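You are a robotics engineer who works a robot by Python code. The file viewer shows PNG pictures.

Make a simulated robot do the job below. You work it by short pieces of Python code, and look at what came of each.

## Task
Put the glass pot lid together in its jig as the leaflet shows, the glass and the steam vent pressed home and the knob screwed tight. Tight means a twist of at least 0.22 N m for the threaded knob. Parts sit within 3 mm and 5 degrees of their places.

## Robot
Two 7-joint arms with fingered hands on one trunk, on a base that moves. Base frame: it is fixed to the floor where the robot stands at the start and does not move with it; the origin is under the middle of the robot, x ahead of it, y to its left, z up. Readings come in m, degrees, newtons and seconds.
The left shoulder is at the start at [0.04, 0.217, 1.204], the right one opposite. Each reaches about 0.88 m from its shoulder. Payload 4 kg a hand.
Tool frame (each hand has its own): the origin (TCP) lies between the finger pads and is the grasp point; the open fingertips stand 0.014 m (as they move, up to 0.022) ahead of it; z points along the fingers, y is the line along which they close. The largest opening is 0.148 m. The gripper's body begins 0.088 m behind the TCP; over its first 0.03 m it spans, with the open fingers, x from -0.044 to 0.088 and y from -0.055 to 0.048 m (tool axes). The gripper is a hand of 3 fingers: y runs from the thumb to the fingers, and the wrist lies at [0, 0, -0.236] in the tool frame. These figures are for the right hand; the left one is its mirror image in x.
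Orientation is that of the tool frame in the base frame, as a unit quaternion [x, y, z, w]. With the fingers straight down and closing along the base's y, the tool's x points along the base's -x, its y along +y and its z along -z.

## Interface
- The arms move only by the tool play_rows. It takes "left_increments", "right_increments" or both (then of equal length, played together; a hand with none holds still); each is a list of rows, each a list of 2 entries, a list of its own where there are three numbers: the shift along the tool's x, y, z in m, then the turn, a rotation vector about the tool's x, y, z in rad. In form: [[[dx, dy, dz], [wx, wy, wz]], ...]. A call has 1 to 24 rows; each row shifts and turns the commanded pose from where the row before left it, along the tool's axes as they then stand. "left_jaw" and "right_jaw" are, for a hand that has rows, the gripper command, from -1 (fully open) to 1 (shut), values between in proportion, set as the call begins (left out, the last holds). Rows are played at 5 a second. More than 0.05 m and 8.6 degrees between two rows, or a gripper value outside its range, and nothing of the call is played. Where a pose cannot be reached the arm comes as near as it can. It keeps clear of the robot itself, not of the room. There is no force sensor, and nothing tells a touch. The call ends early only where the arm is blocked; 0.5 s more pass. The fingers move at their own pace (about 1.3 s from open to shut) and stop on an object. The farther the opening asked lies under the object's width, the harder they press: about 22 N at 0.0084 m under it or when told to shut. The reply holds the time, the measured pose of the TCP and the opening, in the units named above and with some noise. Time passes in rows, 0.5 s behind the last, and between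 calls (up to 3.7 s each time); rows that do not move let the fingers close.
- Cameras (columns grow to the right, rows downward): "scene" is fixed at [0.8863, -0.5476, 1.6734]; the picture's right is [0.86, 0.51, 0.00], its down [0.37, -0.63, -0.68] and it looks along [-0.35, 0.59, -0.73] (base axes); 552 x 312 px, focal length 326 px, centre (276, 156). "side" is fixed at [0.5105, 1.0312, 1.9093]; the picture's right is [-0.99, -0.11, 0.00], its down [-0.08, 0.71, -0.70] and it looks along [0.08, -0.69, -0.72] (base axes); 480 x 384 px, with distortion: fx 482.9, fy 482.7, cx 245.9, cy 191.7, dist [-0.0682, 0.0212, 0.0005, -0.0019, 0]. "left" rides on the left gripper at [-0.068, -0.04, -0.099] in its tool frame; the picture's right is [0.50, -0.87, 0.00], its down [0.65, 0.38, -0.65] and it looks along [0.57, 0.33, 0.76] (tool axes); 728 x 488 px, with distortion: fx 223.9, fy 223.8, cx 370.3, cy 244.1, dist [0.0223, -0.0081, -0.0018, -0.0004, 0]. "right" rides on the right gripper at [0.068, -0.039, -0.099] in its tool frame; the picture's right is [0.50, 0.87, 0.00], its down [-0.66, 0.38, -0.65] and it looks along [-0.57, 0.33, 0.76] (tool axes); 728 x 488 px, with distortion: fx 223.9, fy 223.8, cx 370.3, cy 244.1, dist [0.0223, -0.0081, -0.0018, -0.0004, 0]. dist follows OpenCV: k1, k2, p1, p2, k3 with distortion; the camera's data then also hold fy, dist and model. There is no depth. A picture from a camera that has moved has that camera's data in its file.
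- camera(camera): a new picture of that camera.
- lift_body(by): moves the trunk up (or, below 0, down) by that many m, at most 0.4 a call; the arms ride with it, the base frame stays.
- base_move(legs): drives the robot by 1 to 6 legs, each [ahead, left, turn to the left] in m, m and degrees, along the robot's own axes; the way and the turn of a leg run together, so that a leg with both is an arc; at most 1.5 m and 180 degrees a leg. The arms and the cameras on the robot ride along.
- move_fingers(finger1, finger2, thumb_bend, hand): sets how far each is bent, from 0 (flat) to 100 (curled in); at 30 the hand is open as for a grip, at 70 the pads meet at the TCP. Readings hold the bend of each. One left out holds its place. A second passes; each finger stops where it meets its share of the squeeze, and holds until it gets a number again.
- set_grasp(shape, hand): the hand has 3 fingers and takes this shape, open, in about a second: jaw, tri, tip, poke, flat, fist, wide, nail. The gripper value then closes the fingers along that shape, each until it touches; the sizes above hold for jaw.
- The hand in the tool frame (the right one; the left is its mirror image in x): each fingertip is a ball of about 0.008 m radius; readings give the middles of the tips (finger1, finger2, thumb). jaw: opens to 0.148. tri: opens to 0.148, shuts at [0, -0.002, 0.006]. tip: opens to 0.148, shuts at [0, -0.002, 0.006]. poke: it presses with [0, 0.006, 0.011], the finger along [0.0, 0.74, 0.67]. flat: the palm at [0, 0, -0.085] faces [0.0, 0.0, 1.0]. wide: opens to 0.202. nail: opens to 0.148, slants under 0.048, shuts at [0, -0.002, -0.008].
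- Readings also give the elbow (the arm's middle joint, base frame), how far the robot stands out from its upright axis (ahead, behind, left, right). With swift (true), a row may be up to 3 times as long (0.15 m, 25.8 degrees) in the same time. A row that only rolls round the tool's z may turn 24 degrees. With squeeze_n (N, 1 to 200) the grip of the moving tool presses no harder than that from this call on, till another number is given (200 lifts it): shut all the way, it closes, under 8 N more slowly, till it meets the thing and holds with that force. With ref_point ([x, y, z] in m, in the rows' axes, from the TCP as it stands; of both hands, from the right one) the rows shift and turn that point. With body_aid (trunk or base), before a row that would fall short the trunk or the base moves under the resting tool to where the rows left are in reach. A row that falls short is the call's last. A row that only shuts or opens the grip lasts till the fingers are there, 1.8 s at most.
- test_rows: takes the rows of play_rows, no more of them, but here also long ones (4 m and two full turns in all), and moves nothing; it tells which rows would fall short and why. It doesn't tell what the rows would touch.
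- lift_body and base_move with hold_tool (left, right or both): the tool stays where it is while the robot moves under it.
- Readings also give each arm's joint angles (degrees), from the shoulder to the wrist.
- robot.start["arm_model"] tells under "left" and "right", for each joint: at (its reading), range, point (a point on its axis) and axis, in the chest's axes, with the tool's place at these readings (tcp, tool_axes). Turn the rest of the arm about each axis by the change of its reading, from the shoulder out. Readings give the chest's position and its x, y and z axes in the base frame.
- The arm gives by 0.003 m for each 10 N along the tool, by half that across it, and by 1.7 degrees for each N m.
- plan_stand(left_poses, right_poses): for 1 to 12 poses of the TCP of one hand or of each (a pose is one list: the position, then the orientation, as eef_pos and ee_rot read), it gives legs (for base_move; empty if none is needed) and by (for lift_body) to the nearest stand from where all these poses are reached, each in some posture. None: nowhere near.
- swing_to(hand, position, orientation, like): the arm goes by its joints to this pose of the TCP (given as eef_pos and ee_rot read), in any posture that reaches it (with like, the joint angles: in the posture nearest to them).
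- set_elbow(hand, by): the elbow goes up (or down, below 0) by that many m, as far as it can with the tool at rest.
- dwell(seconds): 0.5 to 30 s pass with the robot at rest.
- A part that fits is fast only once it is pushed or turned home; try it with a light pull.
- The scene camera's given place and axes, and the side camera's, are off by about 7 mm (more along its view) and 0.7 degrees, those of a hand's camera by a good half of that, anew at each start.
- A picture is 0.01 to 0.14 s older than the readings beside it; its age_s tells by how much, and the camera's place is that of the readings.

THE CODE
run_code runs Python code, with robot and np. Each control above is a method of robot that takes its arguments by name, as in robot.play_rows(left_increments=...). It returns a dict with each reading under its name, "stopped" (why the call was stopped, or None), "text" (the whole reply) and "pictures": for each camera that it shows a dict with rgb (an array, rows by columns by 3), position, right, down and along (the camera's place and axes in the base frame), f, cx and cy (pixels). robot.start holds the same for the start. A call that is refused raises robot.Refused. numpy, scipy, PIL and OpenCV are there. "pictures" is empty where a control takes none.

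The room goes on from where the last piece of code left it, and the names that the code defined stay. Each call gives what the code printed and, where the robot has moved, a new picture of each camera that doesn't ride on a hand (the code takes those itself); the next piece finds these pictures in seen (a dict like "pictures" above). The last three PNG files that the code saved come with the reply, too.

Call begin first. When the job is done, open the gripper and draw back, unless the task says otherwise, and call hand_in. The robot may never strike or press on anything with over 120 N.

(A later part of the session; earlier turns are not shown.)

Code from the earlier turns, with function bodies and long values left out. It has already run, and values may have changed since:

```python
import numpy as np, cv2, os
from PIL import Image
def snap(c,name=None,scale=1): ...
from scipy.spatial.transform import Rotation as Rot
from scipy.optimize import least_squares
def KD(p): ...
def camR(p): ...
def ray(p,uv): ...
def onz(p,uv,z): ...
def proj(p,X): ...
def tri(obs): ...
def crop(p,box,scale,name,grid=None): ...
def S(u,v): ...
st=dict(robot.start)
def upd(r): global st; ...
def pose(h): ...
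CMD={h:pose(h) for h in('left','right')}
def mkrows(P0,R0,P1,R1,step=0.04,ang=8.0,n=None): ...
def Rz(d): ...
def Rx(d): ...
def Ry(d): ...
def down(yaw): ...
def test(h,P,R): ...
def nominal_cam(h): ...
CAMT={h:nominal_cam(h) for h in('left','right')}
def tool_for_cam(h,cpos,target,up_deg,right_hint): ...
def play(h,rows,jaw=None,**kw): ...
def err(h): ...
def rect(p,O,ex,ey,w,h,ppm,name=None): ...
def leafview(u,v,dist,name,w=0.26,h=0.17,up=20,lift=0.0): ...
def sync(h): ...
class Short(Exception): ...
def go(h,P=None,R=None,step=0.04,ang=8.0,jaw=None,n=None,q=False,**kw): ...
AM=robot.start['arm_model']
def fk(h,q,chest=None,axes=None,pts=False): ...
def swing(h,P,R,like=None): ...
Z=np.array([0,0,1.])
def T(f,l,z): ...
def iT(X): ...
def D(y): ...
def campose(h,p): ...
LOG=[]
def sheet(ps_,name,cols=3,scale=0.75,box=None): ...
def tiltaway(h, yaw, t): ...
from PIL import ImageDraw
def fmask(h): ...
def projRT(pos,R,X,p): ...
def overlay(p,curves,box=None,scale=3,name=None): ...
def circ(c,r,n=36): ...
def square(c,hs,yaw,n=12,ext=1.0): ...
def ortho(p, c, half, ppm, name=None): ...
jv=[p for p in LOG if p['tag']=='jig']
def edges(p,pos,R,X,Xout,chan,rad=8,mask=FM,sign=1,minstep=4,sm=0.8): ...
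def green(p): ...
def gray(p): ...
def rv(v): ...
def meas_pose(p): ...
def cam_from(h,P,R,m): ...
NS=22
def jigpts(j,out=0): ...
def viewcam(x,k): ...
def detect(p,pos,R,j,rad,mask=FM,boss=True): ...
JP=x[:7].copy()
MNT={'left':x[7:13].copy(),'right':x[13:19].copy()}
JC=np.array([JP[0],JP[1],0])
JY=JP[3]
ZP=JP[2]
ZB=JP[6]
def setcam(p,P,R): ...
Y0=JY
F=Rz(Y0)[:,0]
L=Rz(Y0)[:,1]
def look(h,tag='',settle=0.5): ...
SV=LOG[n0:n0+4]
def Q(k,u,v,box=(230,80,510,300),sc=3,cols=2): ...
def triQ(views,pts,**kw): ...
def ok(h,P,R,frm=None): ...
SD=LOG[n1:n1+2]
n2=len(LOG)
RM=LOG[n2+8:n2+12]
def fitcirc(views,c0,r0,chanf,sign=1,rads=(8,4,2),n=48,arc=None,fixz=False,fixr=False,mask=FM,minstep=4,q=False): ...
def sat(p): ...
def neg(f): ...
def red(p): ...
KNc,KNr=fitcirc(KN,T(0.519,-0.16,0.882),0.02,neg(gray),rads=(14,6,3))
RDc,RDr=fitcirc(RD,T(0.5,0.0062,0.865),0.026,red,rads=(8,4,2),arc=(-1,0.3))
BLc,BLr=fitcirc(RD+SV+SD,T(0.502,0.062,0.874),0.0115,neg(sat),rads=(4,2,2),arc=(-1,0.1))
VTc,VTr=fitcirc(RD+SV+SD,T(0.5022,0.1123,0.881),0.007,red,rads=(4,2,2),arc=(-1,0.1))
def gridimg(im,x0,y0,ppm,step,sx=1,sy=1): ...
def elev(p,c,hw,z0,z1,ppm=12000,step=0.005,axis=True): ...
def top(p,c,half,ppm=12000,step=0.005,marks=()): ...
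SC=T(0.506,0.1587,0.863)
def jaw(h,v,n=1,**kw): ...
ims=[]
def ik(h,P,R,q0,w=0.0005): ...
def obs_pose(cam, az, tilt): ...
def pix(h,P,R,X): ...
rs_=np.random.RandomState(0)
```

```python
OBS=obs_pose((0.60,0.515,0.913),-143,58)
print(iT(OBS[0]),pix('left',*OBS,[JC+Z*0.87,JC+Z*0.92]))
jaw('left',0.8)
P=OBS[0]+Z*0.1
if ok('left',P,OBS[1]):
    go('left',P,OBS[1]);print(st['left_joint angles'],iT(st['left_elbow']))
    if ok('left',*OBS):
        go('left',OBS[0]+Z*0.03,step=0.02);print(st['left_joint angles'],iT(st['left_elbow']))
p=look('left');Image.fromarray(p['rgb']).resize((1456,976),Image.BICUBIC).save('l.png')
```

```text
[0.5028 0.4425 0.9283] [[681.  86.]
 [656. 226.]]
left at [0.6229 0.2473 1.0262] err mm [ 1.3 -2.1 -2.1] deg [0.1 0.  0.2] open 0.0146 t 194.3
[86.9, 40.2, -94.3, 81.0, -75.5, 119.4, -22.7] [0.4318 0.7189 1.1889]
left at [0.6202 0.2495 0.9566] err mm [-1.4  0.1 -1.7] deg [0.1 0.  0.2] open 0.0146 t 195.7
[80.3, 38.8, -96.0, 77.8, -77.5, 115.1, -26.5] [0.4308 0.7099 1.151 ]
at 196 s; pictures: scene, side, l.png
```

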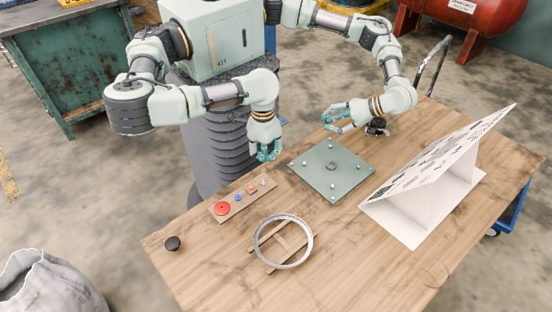

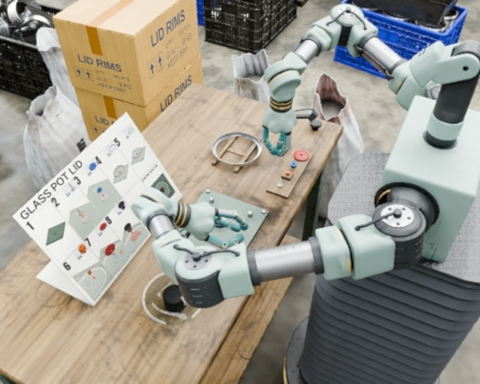

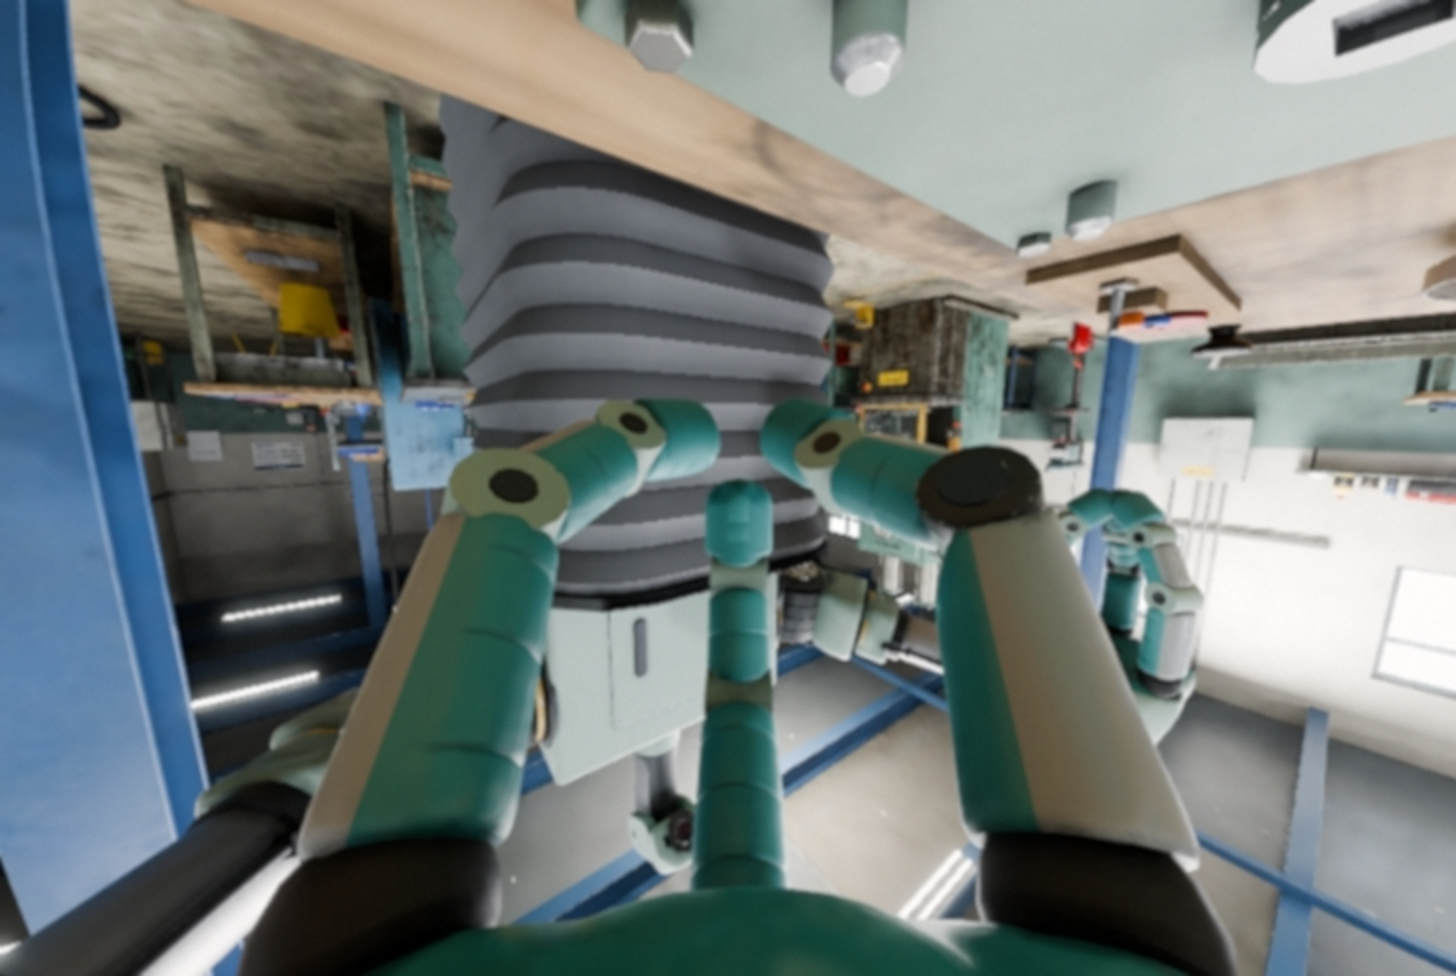

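```python
OBS=obs_pose((0.60,0.515,0.915),-138,56)
print(iT(OBS[0]),pix('left',*OBS,[JC+Z*0.87,JC+Z*0.92]))
go('left',*OBS,step=0.01)
def jigmarks():
    return [circ(JC+Z*ZB,0.018,48),square(JC+Z*ZB,0.0075,JY,6),square(JC+Z*ZP,JP[4],JY,30)]
def vcam(p,target,half,ppm=10000,marks=(),up=Z):
    """upright virtual perspective view toward target; scale ppm at the target's distance"""
    d=np.array(target)-p['position'];d/=np.linalg.norm(d);r=np.cross(d,up);r/=np.linalg.norm(r);dn=np.cross(d,r)
    hw,hh=(half,half) if np.isscalar(half) else half
    O=np.array(target)-hw*r-hh*dn
    im=rect(p,O,r,dn,2*hw,2*hh,ppm);cols=[(255,0,0),(0,0,255),(255,0,255),(255,255,0),(0,255,0)]
    for i,m in enumerate(marks):
        for X in np.array(m).reshape(-1,3):
            v=X-p['position'];Y=p['position']+v*((np.array(target)-p['position'])@d)/(v@d)
            cv2.circle(im,(int(round((Y-O)@r*ppm-.5)),int(round((Y-O)@dn*ppm-.5))),1,cols[i%5],-1)
    return im
p=look('left')
Image.fromarray(vcam(p,JC+Z*0.88,(0.05,0.03),12000,jigmarks())).save('a.png')
# screw head fit
def fitsq(views,c0,yaw0,hs,chanf,sign,rads=(3,2,2),shank=0.004):
    v=np.r_[c0,yaw0,hs];v0=v.copy();n=7
    for rad in rads:
        DET=[]
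        for p in views:
            c=chanf(p);X=square(v[:3],v[4],v[3],n,0.7);Xo=square(v[:3],v[4]+1e-3,v[3],n,0.7);E=[]
            a,b=proj(p,v[:3]),proj(p,v[:3]+Z*0.03);w=np.linalg.norm(proj(p,v[:3]+shank*np.array(p['right']))-a)
            for s in range(4):
                sl=slice(s*n,s*n+n);near=(p['position']-X[sl].mean(0))@(Xo[sl]-X[sl]).mean(0)>0
                e=edges(p,p['position'],camR(p),X[sl],Xo[sl],gray(p) if near else c,rad,None,1 if near else sign)
                for i,u,nn,g in e:
                    t=np.clip((u-a)@(b-a)/((b-a)@(b-a)),0,1)
                    if np.linalg.norm(u-a-t*(b-a))>w+1.5: E.append((i+s*n,u,nn))
            DET.append(E)
        def rs(v):
            X=square(v[:3],v[4],v[3],n,0.7)
            return np.concatenate([[(proj(p,X[i])-u)@nn for i,u,nn in E] for p,E in zip(views,DET)]+[[(v[2]-v0[2])*500]])
        s=least_squares(rs,v,loss='soft_l1',f_scale=0.5,x_scale=[1e-3,1e-3,1e-3,1,1e-3]);v=s.x
    print(iT(v[:3]),'yaw',v[3]-Y0,'hs',v[4],len(s.fun),np.median(np.abs(s.fun)));return v
for vs in [SV+SD[:1]]+[[a] for a in SV+SD[:1]]: v=fitsq(vs,SC,Y0+15,0.007,neg(sat),1)
```

```text
[0.5091 0.4339 0.9261] [[626. 103.]
 [610. 228.]]
left at [0.625  0.2385 0.9247] err mm [ 0.3 -0.7 -1.4] deg [ 0.1 -0.   0. ] open 0.0146 t 197.5
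[0.5061 0.1586 0.8646] yaw 15.547954956237255 hs 0.006967304299281146 110 0.5609597077189863
[0.5054 0.1577 0.863 ] yaw 14.963962395893704 hs 0.006901708920534869 23 0.06837344216289933
[0.5053 0.159  0.863 ] yaw 16.931520722900217 hs 0.007123905517571865 22 0.09575760260877882
[0.5068 0.1597 0.863 ] yaw 14.827811818526996 hs 0.0069678521614145355 23 0.055135422698278036
[0.5067 0.1598 0.863 ] yaw 15.424075029880761 hs 0.007088409502594249 23 0.16850994106668507
[0.5046 0.1587 0.863 ] yaw 15.987923754249946 hs 0.00716427692266211 23 0.11326594902843316
at 198 s; pictures: scene, side, a.png
```

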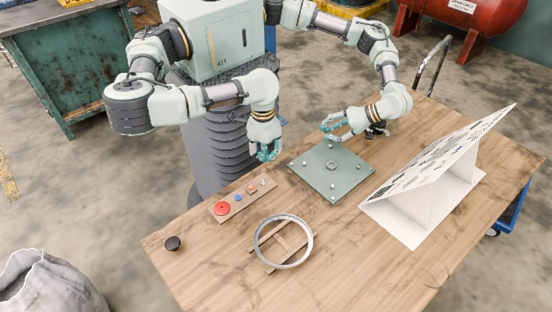

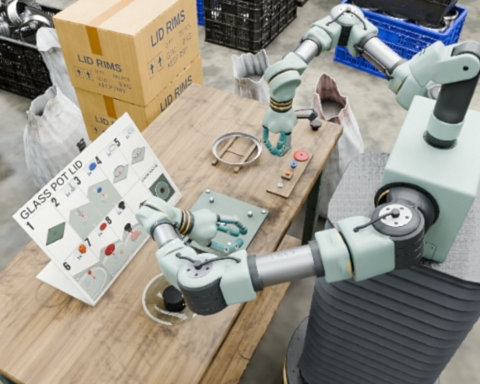

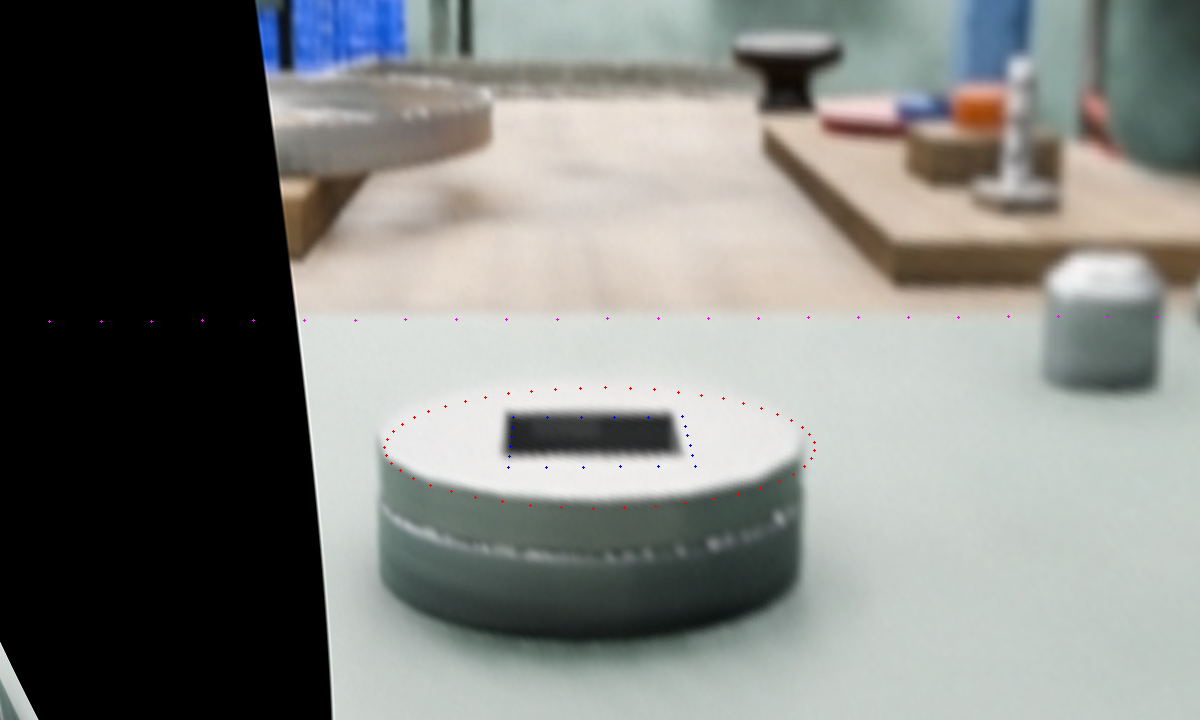

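```python
SC=T(0.5061,0.1588,0.864)
jaw('right',0.6)
go('right',[SC[0],SC[1],0.96],D(165.5))
go('right',[SC[0],SC[1],0.912],step=0.015)
p=look('right','pre')
def axis_marks(p,z0=-0.01,z1=0.03,n=9):
    return [p['P']+p['R'][:,2]*t for t in np.linspace(z0,z1,n)]
v=fitsq([p],SC,Y0+15.5,0.007,neg(sat),1)
print('screw in tool frame',(p['R'].T@(v[:3]-p['P'])*1000).round(1))
pl_=look('left',settle=0)
sheet([vcam(p,SC+Z*0.015,0.03,12000,[axis_marks(p,0,0.048),square(SC,0.007,Y0+15.5,5)]),vcam(pl_,SC+Z*0.03,0.04,9000,[axis_marks(p,0,0.048)])],'a',2,1)
```

```text
right at [ 0.5297 -0.0176  0.9606] err mm [-0.4  1.5  0.6] deg [ 0.1 -0.   0.3] open 0.0293 t 204.4
right at [ 0.5298 -0.0187  0.9124] err mm [-0.3  0.4  0.4] deg [ 0.1 -0.1  0. ] open 0.0293 t 205.8
[0.5061 0.1584 0.864 ] yaw 14.52730775773692 hs 0.007188748128629191 23 0.09912667291562947
screw in tool frame [ 0.5  1.4 48.1]
at 206 s; pictures: scene, side, a.png
```

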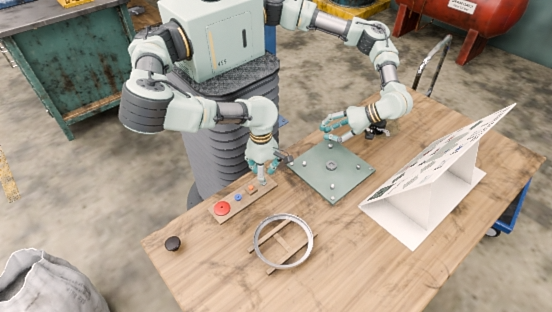

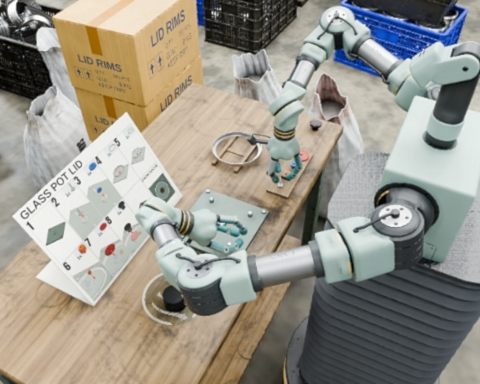

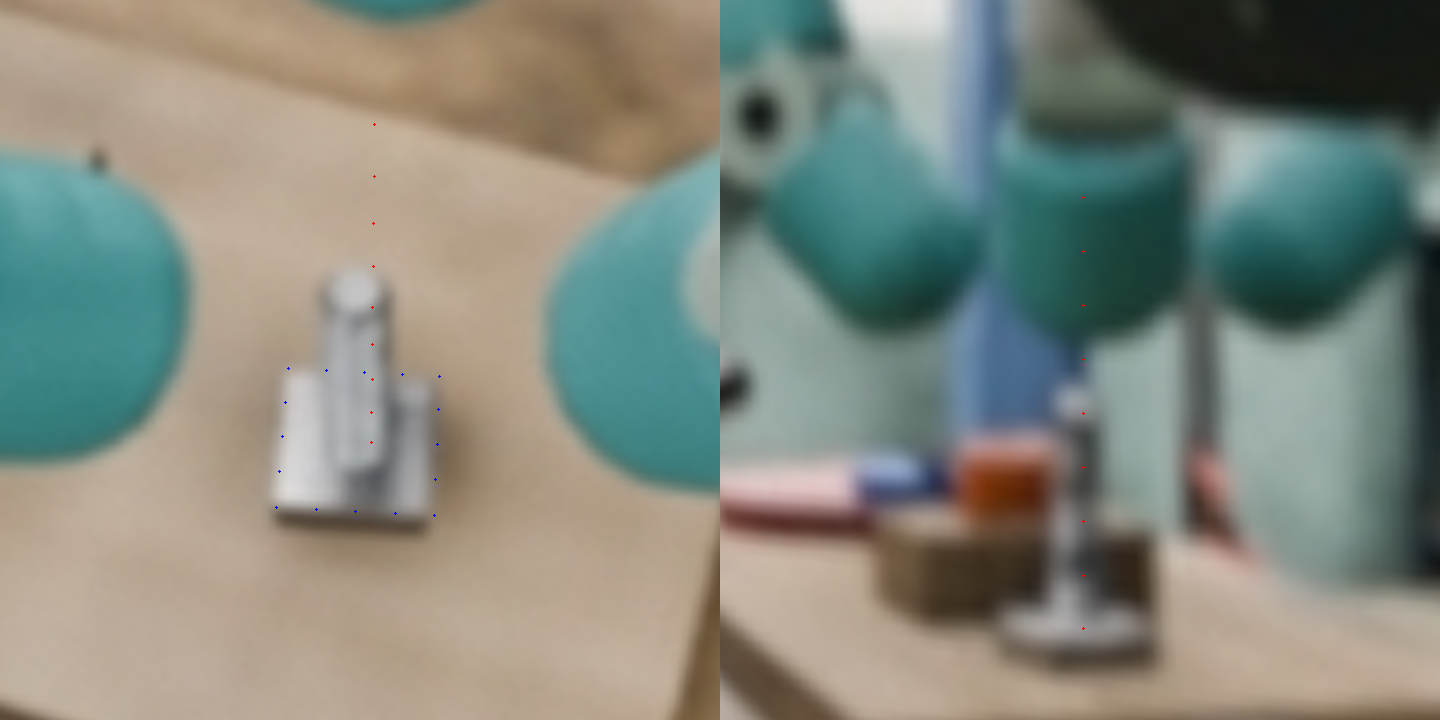

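```python
def nudge(h,dt=(0,0,0),dw=(0,0,0),z=None,**kw):
    P,R=CMD[h];P=P+R@np.array(dt)/1000+np.array(dw)/1000
    if z is not None: P[2]=z
    return go(h,P,R,**kw)
nudge('right',dt=(0.5,1.3,0),z=0.886,step=0.006)
jaw('right',0.8);print(st['right_fingertips'])
p=look('right','pre');pl_=look('left',settle=0)
sheet([vcam(p,SC+Z*0.015,0.03,12000,[axis_marks(p,-0.006,0.022,8),square(SC,0.007,Y0+15.5,5)]),vcam(pl_,SC+Z*0.02,0.04,9000,[axis_marks(p,0,0.022)])],'a',2,1)
print(iT(p['P']))
```

```text
right at [ 0.5288 -0.0185  0.887 ] err mm [-1.  2.  1.] deg [ 0.1 -0.   0. ] open 0.0293 t 207.7
[[0.0081, 0.0053, 0.0017], [-0.0074, 0.0039, 0.001], [-0.0001, -0.0091, 0.0031]]
[0.5054 0.1592 0.8866]
at 210 s; pictures: scene, side, a.png
```

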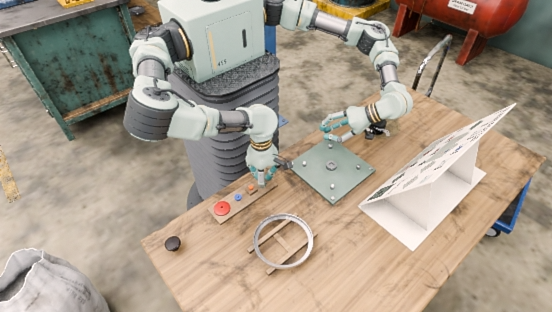

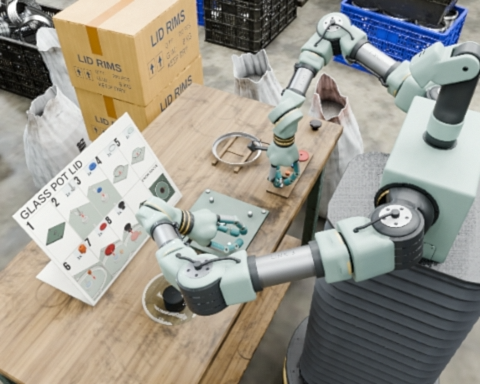

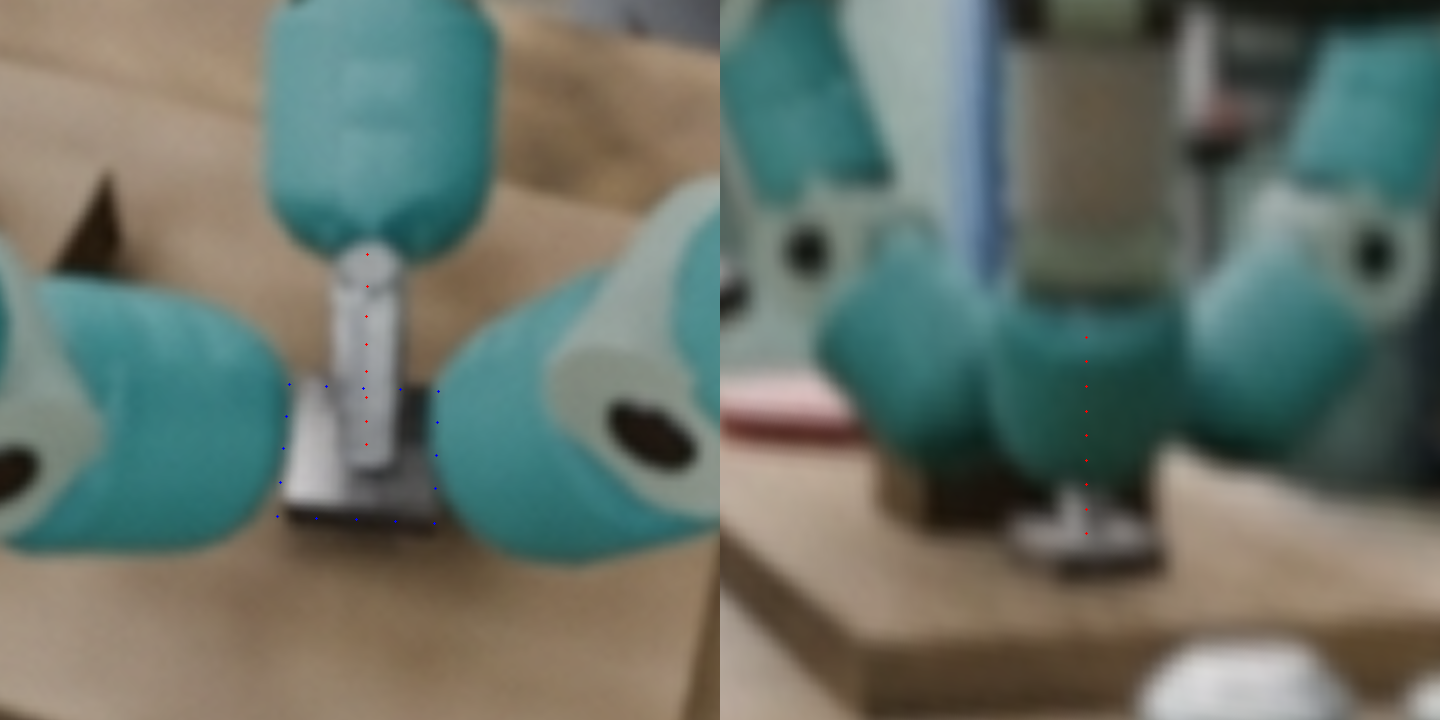

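```python
print(st['right_fingertips'])
jaw('right',1,n=1,squeeze_n=7);print(st['right_fingertips'],st['right_opening'],st['clock'])
upd(robot.dwell(seconds=1));print(st['right_fingertips'],st['right_opening'])
p=look('right','pre');pl_=look('left',settle=0)
sheet([vcam(p,SC+Z*0.015,0.03,12000,[axis_marks(p,-0.006,0.022,8),square(SC,0.007,Y0+15.5,5)]),vcam(pl_,SC+Z*0.02,0.04,9000,[axis_marks(p,0,0.022)])],'a',2,1)
```

```text
[[0.0122, 0.0081, 0.0051], [-0.0145, 0.008, 0.0069], [0.0002, -0.0139, 0.0059]]
[[0.0068, 0.004, 0.0051], [-0.0077, 0.0032, 0.0048], [-0.0001, -0.0084, 0.0058]] 0.0032 210.7
[[0.0068, 0.004, 0.0051], [-0.0068, 0.0032, 0.0048], [-0.0001, -0.0084, 0.0058]] 0.0036
at 212 s; pictures: scene, side, a.png
```

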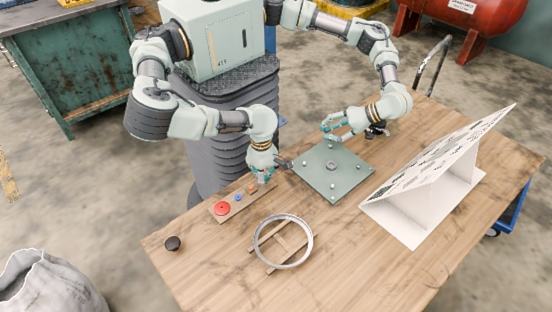

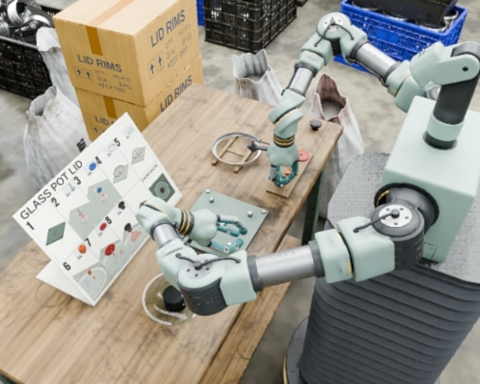

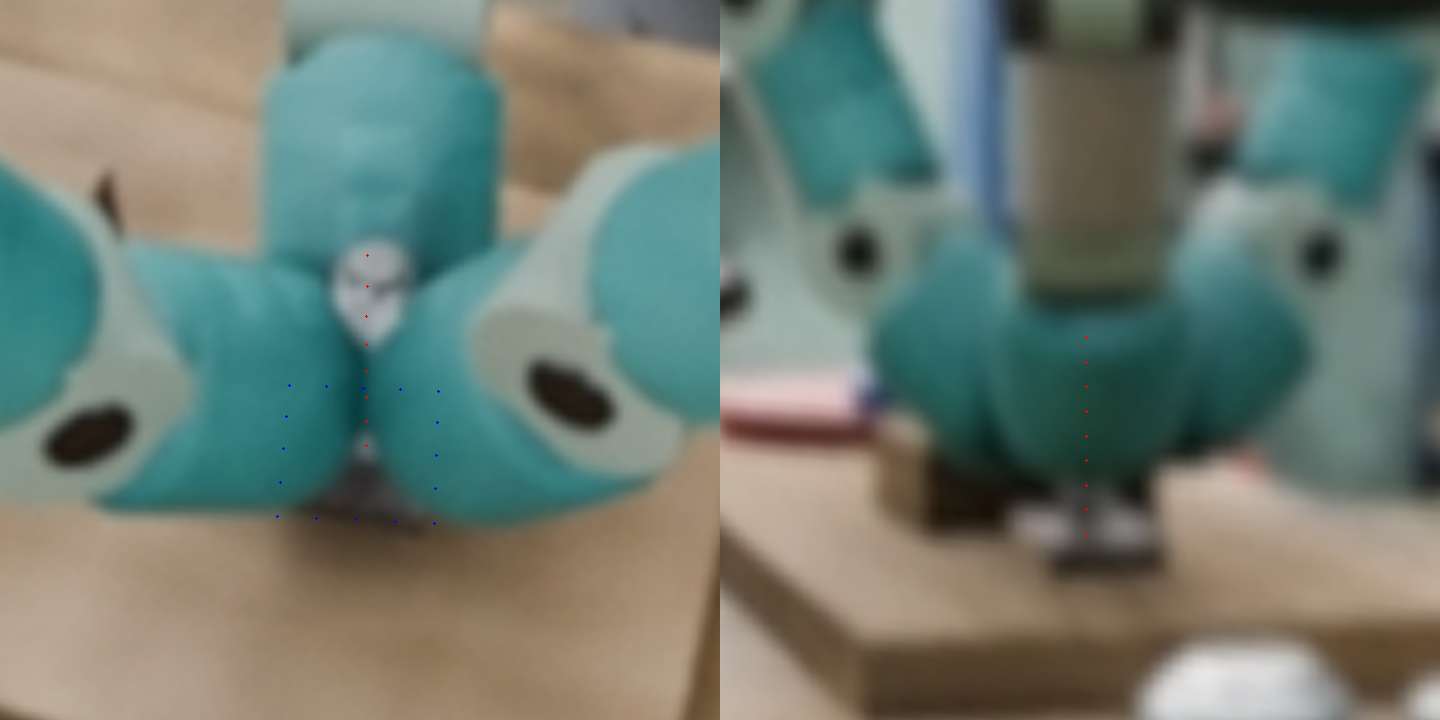

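```python
nudge('right',z=0.90,step=0.005)
nudge('right',z=0.95,step=0.02)
OBS=obs_pose((0.615,0.535,0.917),-146,56)
print(iT(OBS[0]),pix('left',*OBS,[JC+Z*0.87,JC+Z*0.92]))
go('left',*OBS,step=0.01)
go('right',JC+Z*0.95,D(150),step=0.03)
go('right',JC+Z*0.912,step=0.015)
p=look('right','hov');pl_=look('left',settle=0)
Image.fromarray(p['rgb']).resize((1456,976),Image.BICUBIC).save('r.png')
Image.fromarray(vcam(pl_,JC+Z*0.885,(0.04,0.03),14000,jigmarks()+[axis_marks(p,0,0.03)])).save('a.png')
```

```text
right at [ 0.5279 -0.0195  0.9   ] err mm [-1.9  1.   0. ] deg [ 0.1 -0.1  0. ] open 0.0038 t 213.2
right at [ 0.5281 -0.0189  0.9513] err mm [-1.7  1.6  1.3] deg [ 0.1 -0.1  0. ] open 0.0038 t 214.3
[0.5137 0.4674 0.9281] [[652. 108.]
 [637. 222.]]
left at [0.6405 0.2689 0.9273] err mm [ 0.3 -0.3 -0.8] deg [-0.1  0.2  0. ] open 0.0146 t 215.5
right at [0.6862 0.1537 0.9508] err mm [-0.8  1.6  0.8] deg [ 0.4 -0.   0.3] open 0.0039 t 217.6
right at [0.6852 0.1533 0.9145] err mm [-1.8  1.2  2.5] deg [ 0.3 -0.1  0.1] open 0.0038 t 219.5
at 220 s; pictures: scene, side, r.png, a.png
```

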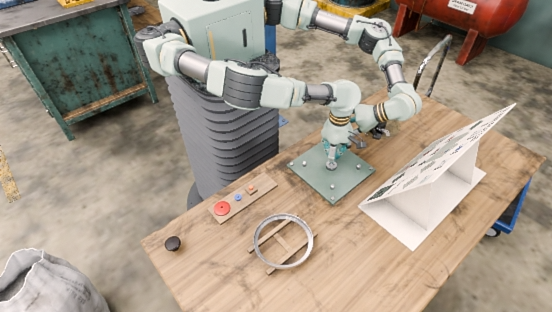

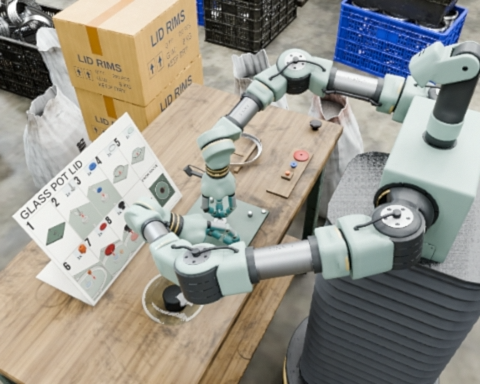

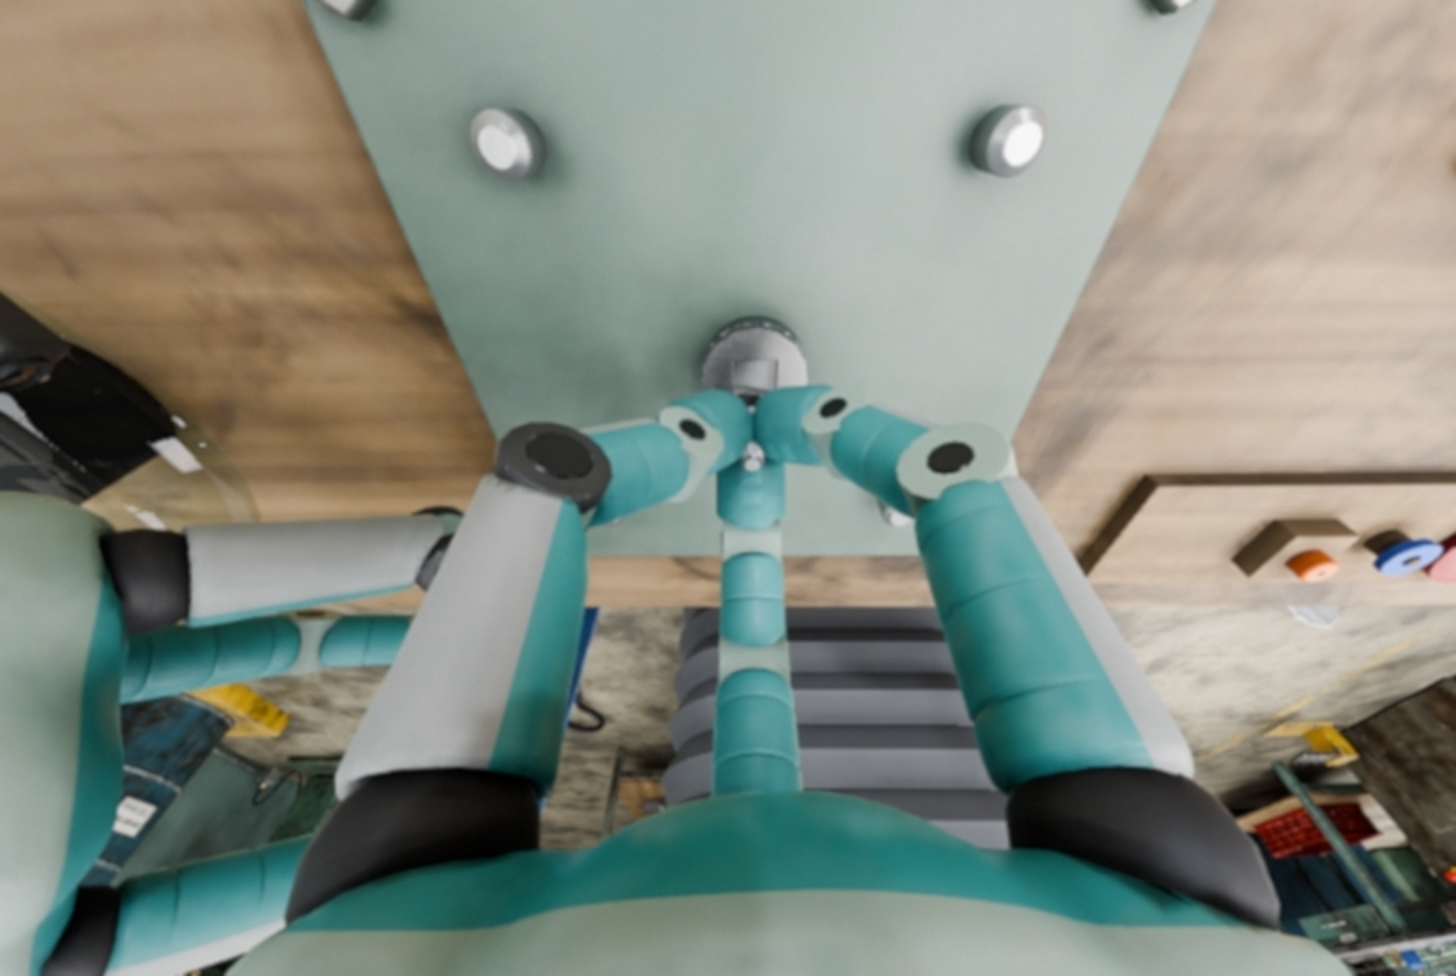

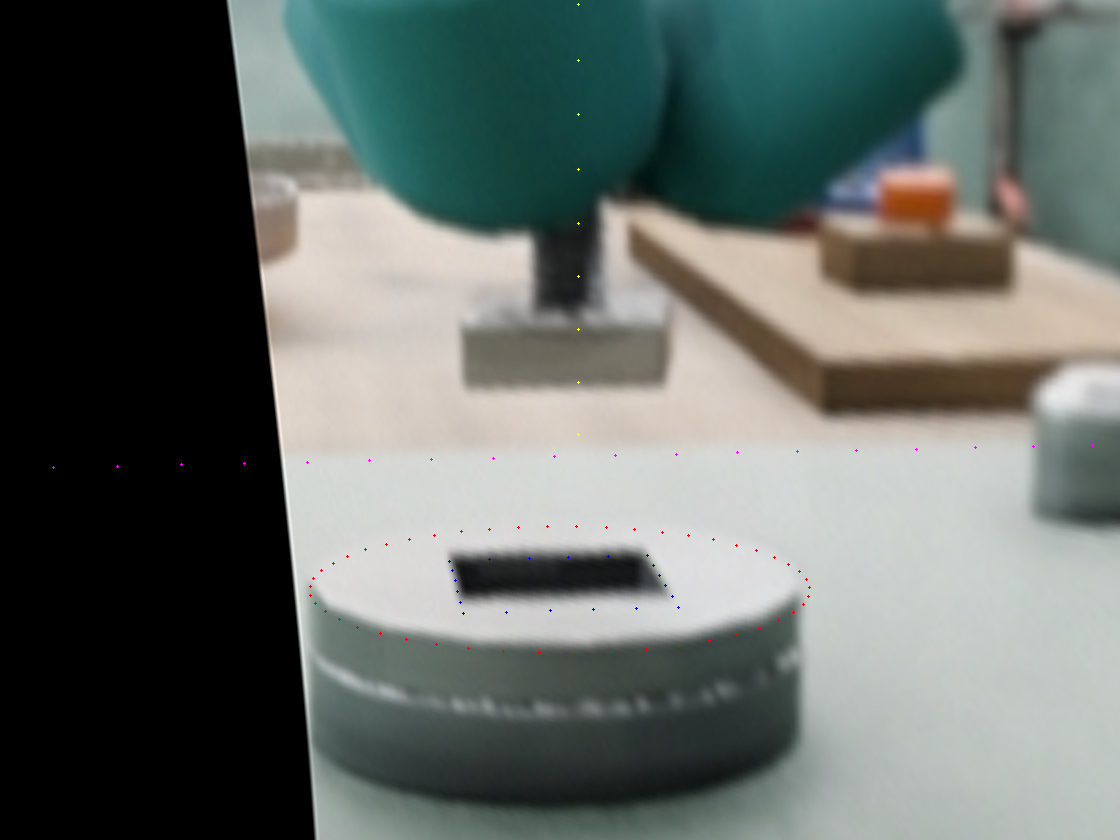

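```python
PIN=[JC+Rz(JY+45+90*k)@np.array([0.088,0,0]) for k in range(4)]
pins=[fitcirc(jv+[p],c+Z*0.877,0.003,gray,rads=(4,2,1.5),n=16,arc=(0.0,1)) for c in PIN]
print([ (np.linalg.norm((c-JC)[:2]).round(4)) for c,r in pins])
HV=[(p,pl_)]
for yaw in(105,60):
    go('right',JC+Z*0.912,D(yaw));HV.append((look('right','hov'),look('left',settle=0)))
sheet([vcam(b,JC+Z*0.880,(0.02,0.018),20000,jigmarks()[:2]+[axis_marks(a,0.015,0.03,4)]) for a,b in HV],'a',2,1)
```

```text
c [0.6599 0.4354 0.8767] r 0.0042 n 105 med 0.25
c [0.5339 0.4353 0.8703] r 0.0042 n 94 med 0.54
c [0.5339 0.3093 0.8763] r 0.0044 n 114 med 0.13
c [0.66   0.3092 0.8765] r 0.0044 n 131 med 0.16
[np.float64(0.089), np.float64(0.0889), np.float64(0.0893), np.float64(0.0894)]
right at [0.6868 0.1537 0.9134] err mm [-0.2  1.6  1.4] deg [0.2 0.2 0. ] open 0.0039 t 221.7
right at [0.6855 0.1537 0.9143] err mm [-1.5  1.6  2.3] deg [ 0.3 -0.  -0. ] open 0.0039 t 223.9
at 224 s; pictures: scene, side, a.png
```

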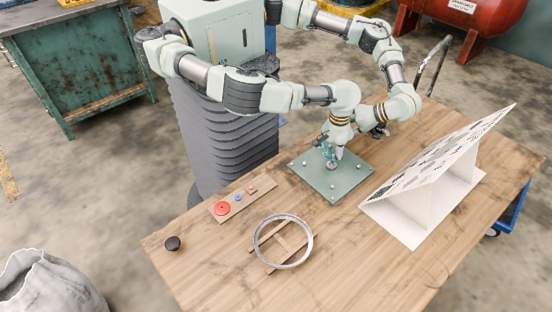

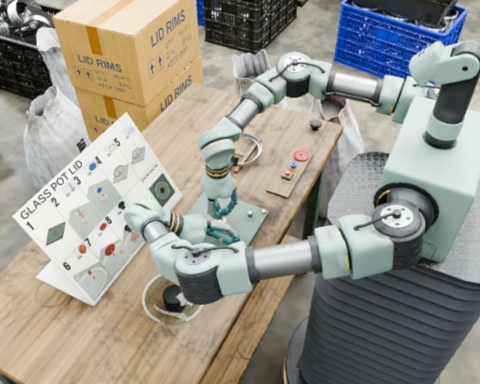

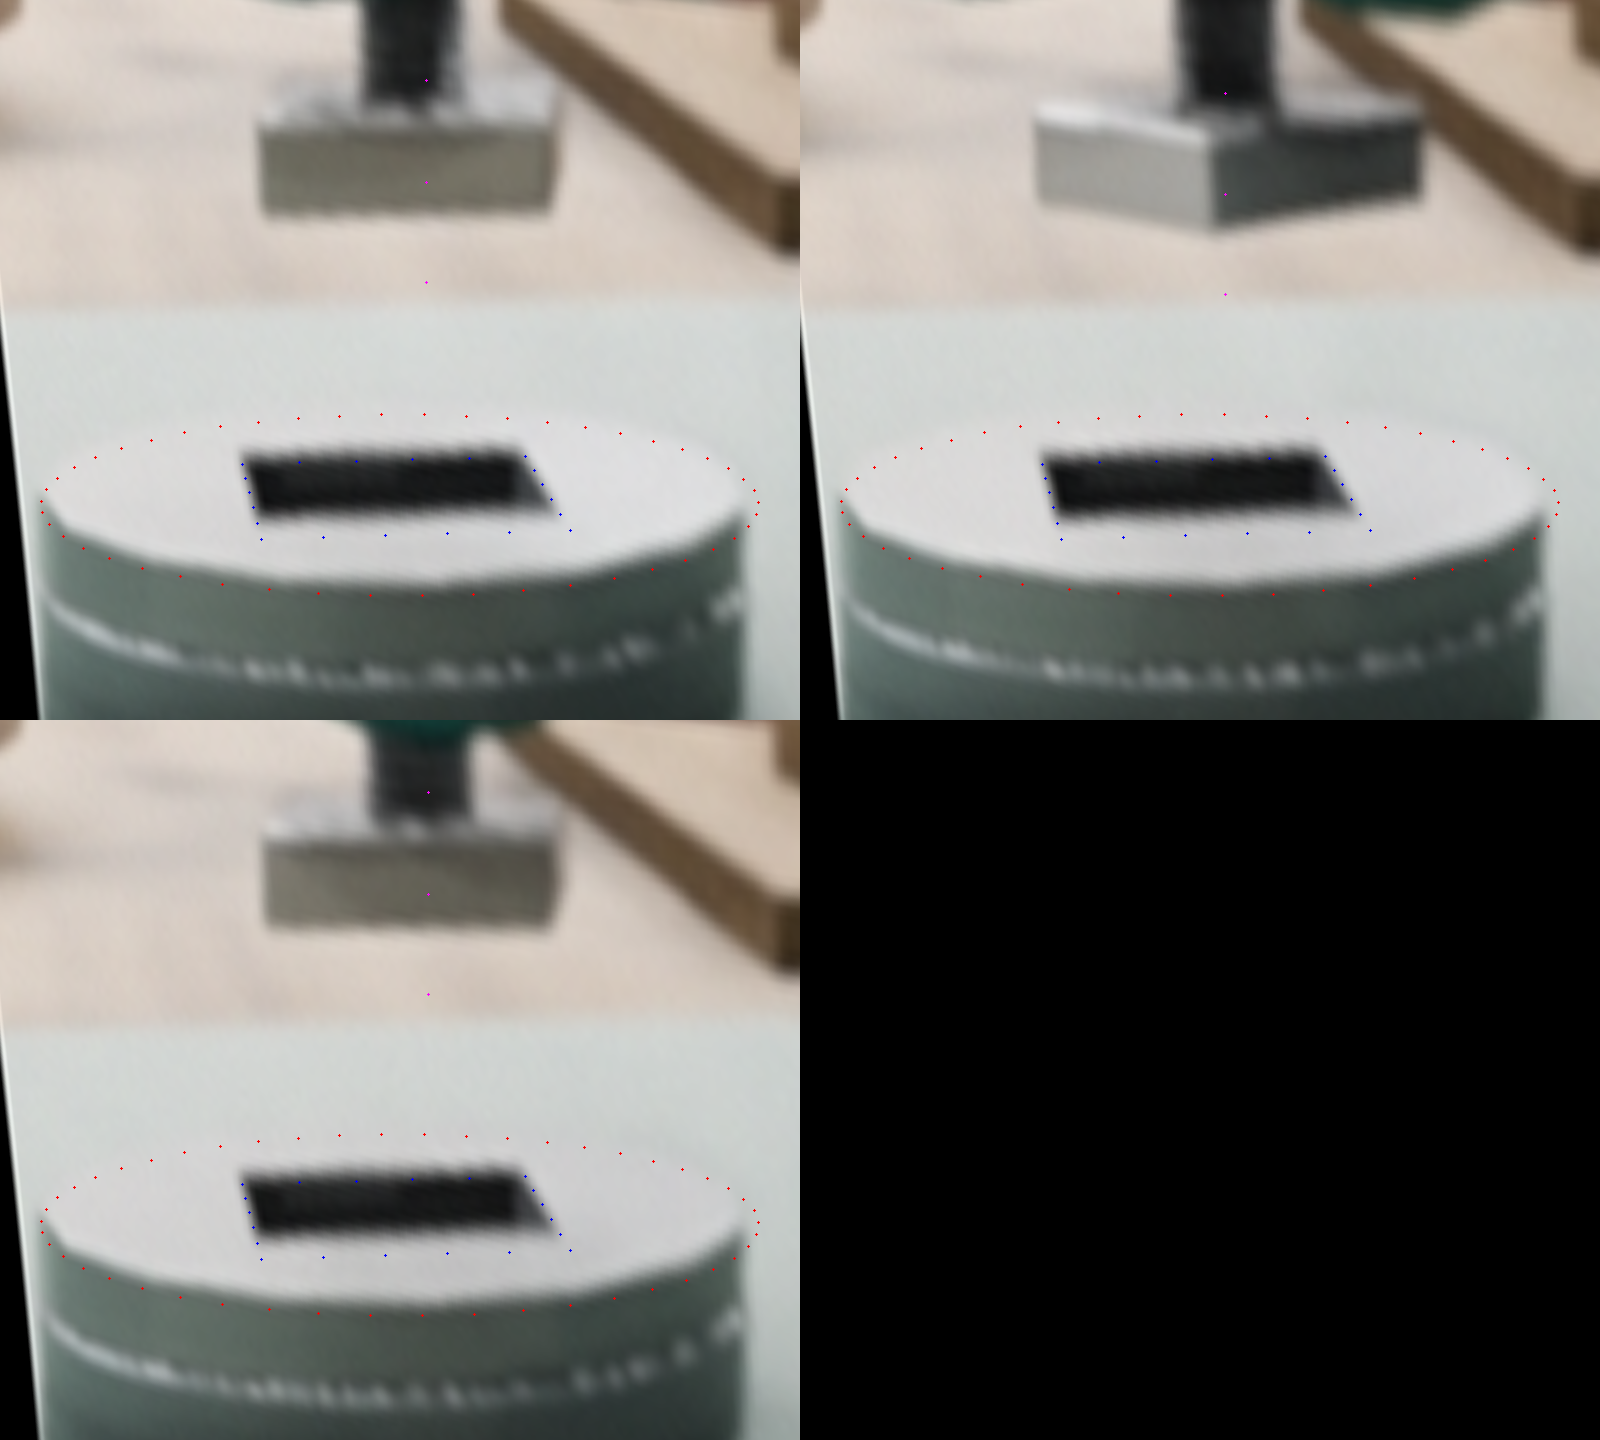

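```python
PIN=[JC+Rz(JY+45+90*k)@np.array([0.0892,0,0]) for k in range(4)]
def tealmask(p,grow=5):
    a=p['rgb'].astype(float);g=(a[...,1]-a[...,0])/(a.sum(2)+30)*600
    m=(g>38).astype(np.uint8)
    m=cv2.morphologyEx(m,cv2.MORPH_OPEN,np.ones((3,3),np.uint8))
    return cv2.dilate(m,np.ones((grow,grow),np.uint8))>0
def handmask(p):
    # polygon cover of the three fingers from the tip readings
    m=np.zeros((488,728),np.uint8);h=p['hand'];pos,Rc=cam_from(h,np.zeros(3),np.eye(3),MNT[h])
    for t in p['tips']:
        d=np.array([t[0],t[1],0]);r=np.linalg.norm(d)
        k=np.argmin([np.linalg.norm(d/max(r,1e-6)-np.array(u)) for u in([.866,.5,0],[-.866,.5,0],[0,-1,0])]);u=np.array([[.866,.5,0],[-.866,.5,0],[0,-1,0]][k])
        chain=[t,u*(r+0.016*(1-r/0.1))+[0,0,-0.010],u*(0.045+0.4*r)+[0,0,-0.04],u*0.036+[0,0,-0.075]]
        for a,b in zip(chain[:-1],chain[1:]):
            for s in np.linspace(0,1,12):
                X=np.array(a)*(1-s)+np.array(b)*s
                c=projRT(pos,Rc,X,p)[0];dd=(X-pos)@Rc[:,2];cv2.circle(m,(int(c[0]),int(c[1])),int(224*0.0155/dd*np.linalg.norm(X-pos)/dd),1,-1)
    m[385:]=1
    return (m>0)|tealmask(p)
def refine(p,boss=False,q=False):
    h=p['hand'];P0,R0=meas_pose(p);d=np.zeros(6);mask=handmask(p);g=green(p)
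    for rad in(4,2):
        pos,R=cam_from(h,P0+d[:3],rv(d[3:])@R0,MNT[h])
        I,U,N=detect(p,pos,R,JP,rad,mask,boss=boss)
        if len(I)<8: print('too few');return
        X=np.vstack(jigpts(JP))[I]
        def rs(d):
            pos,R=cam_from(h,P0+d[:3],rv(d[3:])@R0,MNT[h]);e=((projRT(pos,R,X,p)-U)*N).sum(1)/0.4
            return np.r_[np.sign(e)*np.sqrt(2*np.log1p(e*e/2)),d[:3]/0.0005,d[3:]/0.0012]
        s=least_squares(rs,d,x_scale=1e-3);d=s.x
    setcam(p,P0+d[:3],rv(d[3:])@R0)
    if not q: print('refine n',np.bincount(I//NS,minlength=4),'med',np.median(np.abs(s.fun[:-6])).round(2),'d',(d*1000).round(1),'tcp-jig mm',(iT(p['P']-JC)*1000).round(2),'vs cmd',(iT(p['P']-p['cmd'][0])*1000).round(1))
for a,b in HV: refine(a)
a=HV[0][0];im=a['rgb'].copy();im[handmask(a)]//=2;Image.fromarray(im).save('a.png')
def lateral(b,px,ppm=20000,half=0.02):
    d=JC-b['position'];d[2]=0;d/=np.linalg.norm(d);return np.cross(d,Z)
r_=lateral(HV[0][1],0);print(iT(r_))
A=[];y=[]
for (a,b),off in zip(HV,[0.85,1.85,1.05]):
    A.append(r_@a['R'][:,:2]);y.append(off-(a['P']+a['R'][:,2]*0.025-JC)@r_*1000)
print(np.array(A),y,np.linalg.lstsq(np.array(A),np.array(y),rcond=None)[:2])
```

```text
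refine n [ 0 12 10 12] med 0.39 d [ 0.4  0.1 -0.5  0.5 -0.5  1.1] tcp-jig mm [ -0.83   1.4  913.74] vs cmd [-0.8  1.4  1.7]
refine n [13  7  6 13] med 0.31 d [-0.2  0.3 -0.3 -0.1 -0.4  0. ] tcp-jig mm [ -1.36   1.49 913.29] vs cmd [-1.4  1.5  1.3]
refine n [12  9 12  0] med 0.22 d [-0.1  0.  -0.7  0.4 -0.1  0.1] tcp-jig mm [ -1.43   0.74 913.77] vs cmd [-1.4  0.7  1.8]
[-0.9941  0.1086  0.    ]
[[-0.9137  0.4064]
 [-0.3646  0.9312]
 [ 0.4011  0.916 ]] [np.float64(-0.1304476508353194), np.float64(0.27918755726697175), np.float64(-0.44691118394188645)] (array([-0.1867, -0.1424]), array([0.2356]))
at 224 s; pictures: a.png
```

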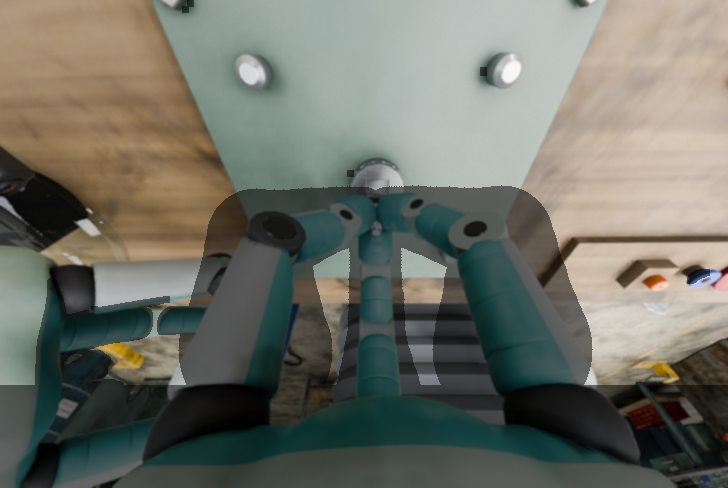

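```python
def servo(h,target,off=np.zeros(3),tol=0.00025,it=4,boss=False):
    """bring the tool point off to target (true coordinates), using the jig picture"""
    for i in range(it):
        p=look(h,'servo');refine(p,boss,q=True)
        e=np.array(target)-(p['P']+p['R']@off);print('  servo err mm',(iT(e)*1000).round(2))
        if np.abs(iT(e)[:2]).max()<tol and abs(e[2])<0.0005 or i==it-1: break
        go(h,CMD[h][0]+e*0.9,q=True)
    return p
go('right',JC+T(0.0012,-0.0012,0.905),D(160.8))
OFF=np.array([-0.0001,-0.0001,0.0266])
p=servo('right',JC+Z*(ZB+0.002),OFF)
pl_=look('left',settle=0)
sheet([vcam(pl_,JC+Z*0.875,(0.02,0.018),20000,jigmarks()[:2]+[axis_marks(p,0.015,0.03,4)]),vcam(p,JC+Z*0.875,(0.02,0.018),20000,jigmarks()[:2]+[axis_marks(p,0.015,0.03,4)])],'a',2,1)
```

```text
right at [0.6863 0.1527 0.9073] err mm [-1.5  2.1  2.3] deg [ 0.3 -0.1 -0.1] open 0.0044 t 227.5
  servo err mm [ 0.07 -0.69 -6.07]
  servo err mm [-0.05 -0.27 -0.48]
  servo err mm [-0.23  0.21  0.02]
at 230 s; pictures: scene, side, a.png
```

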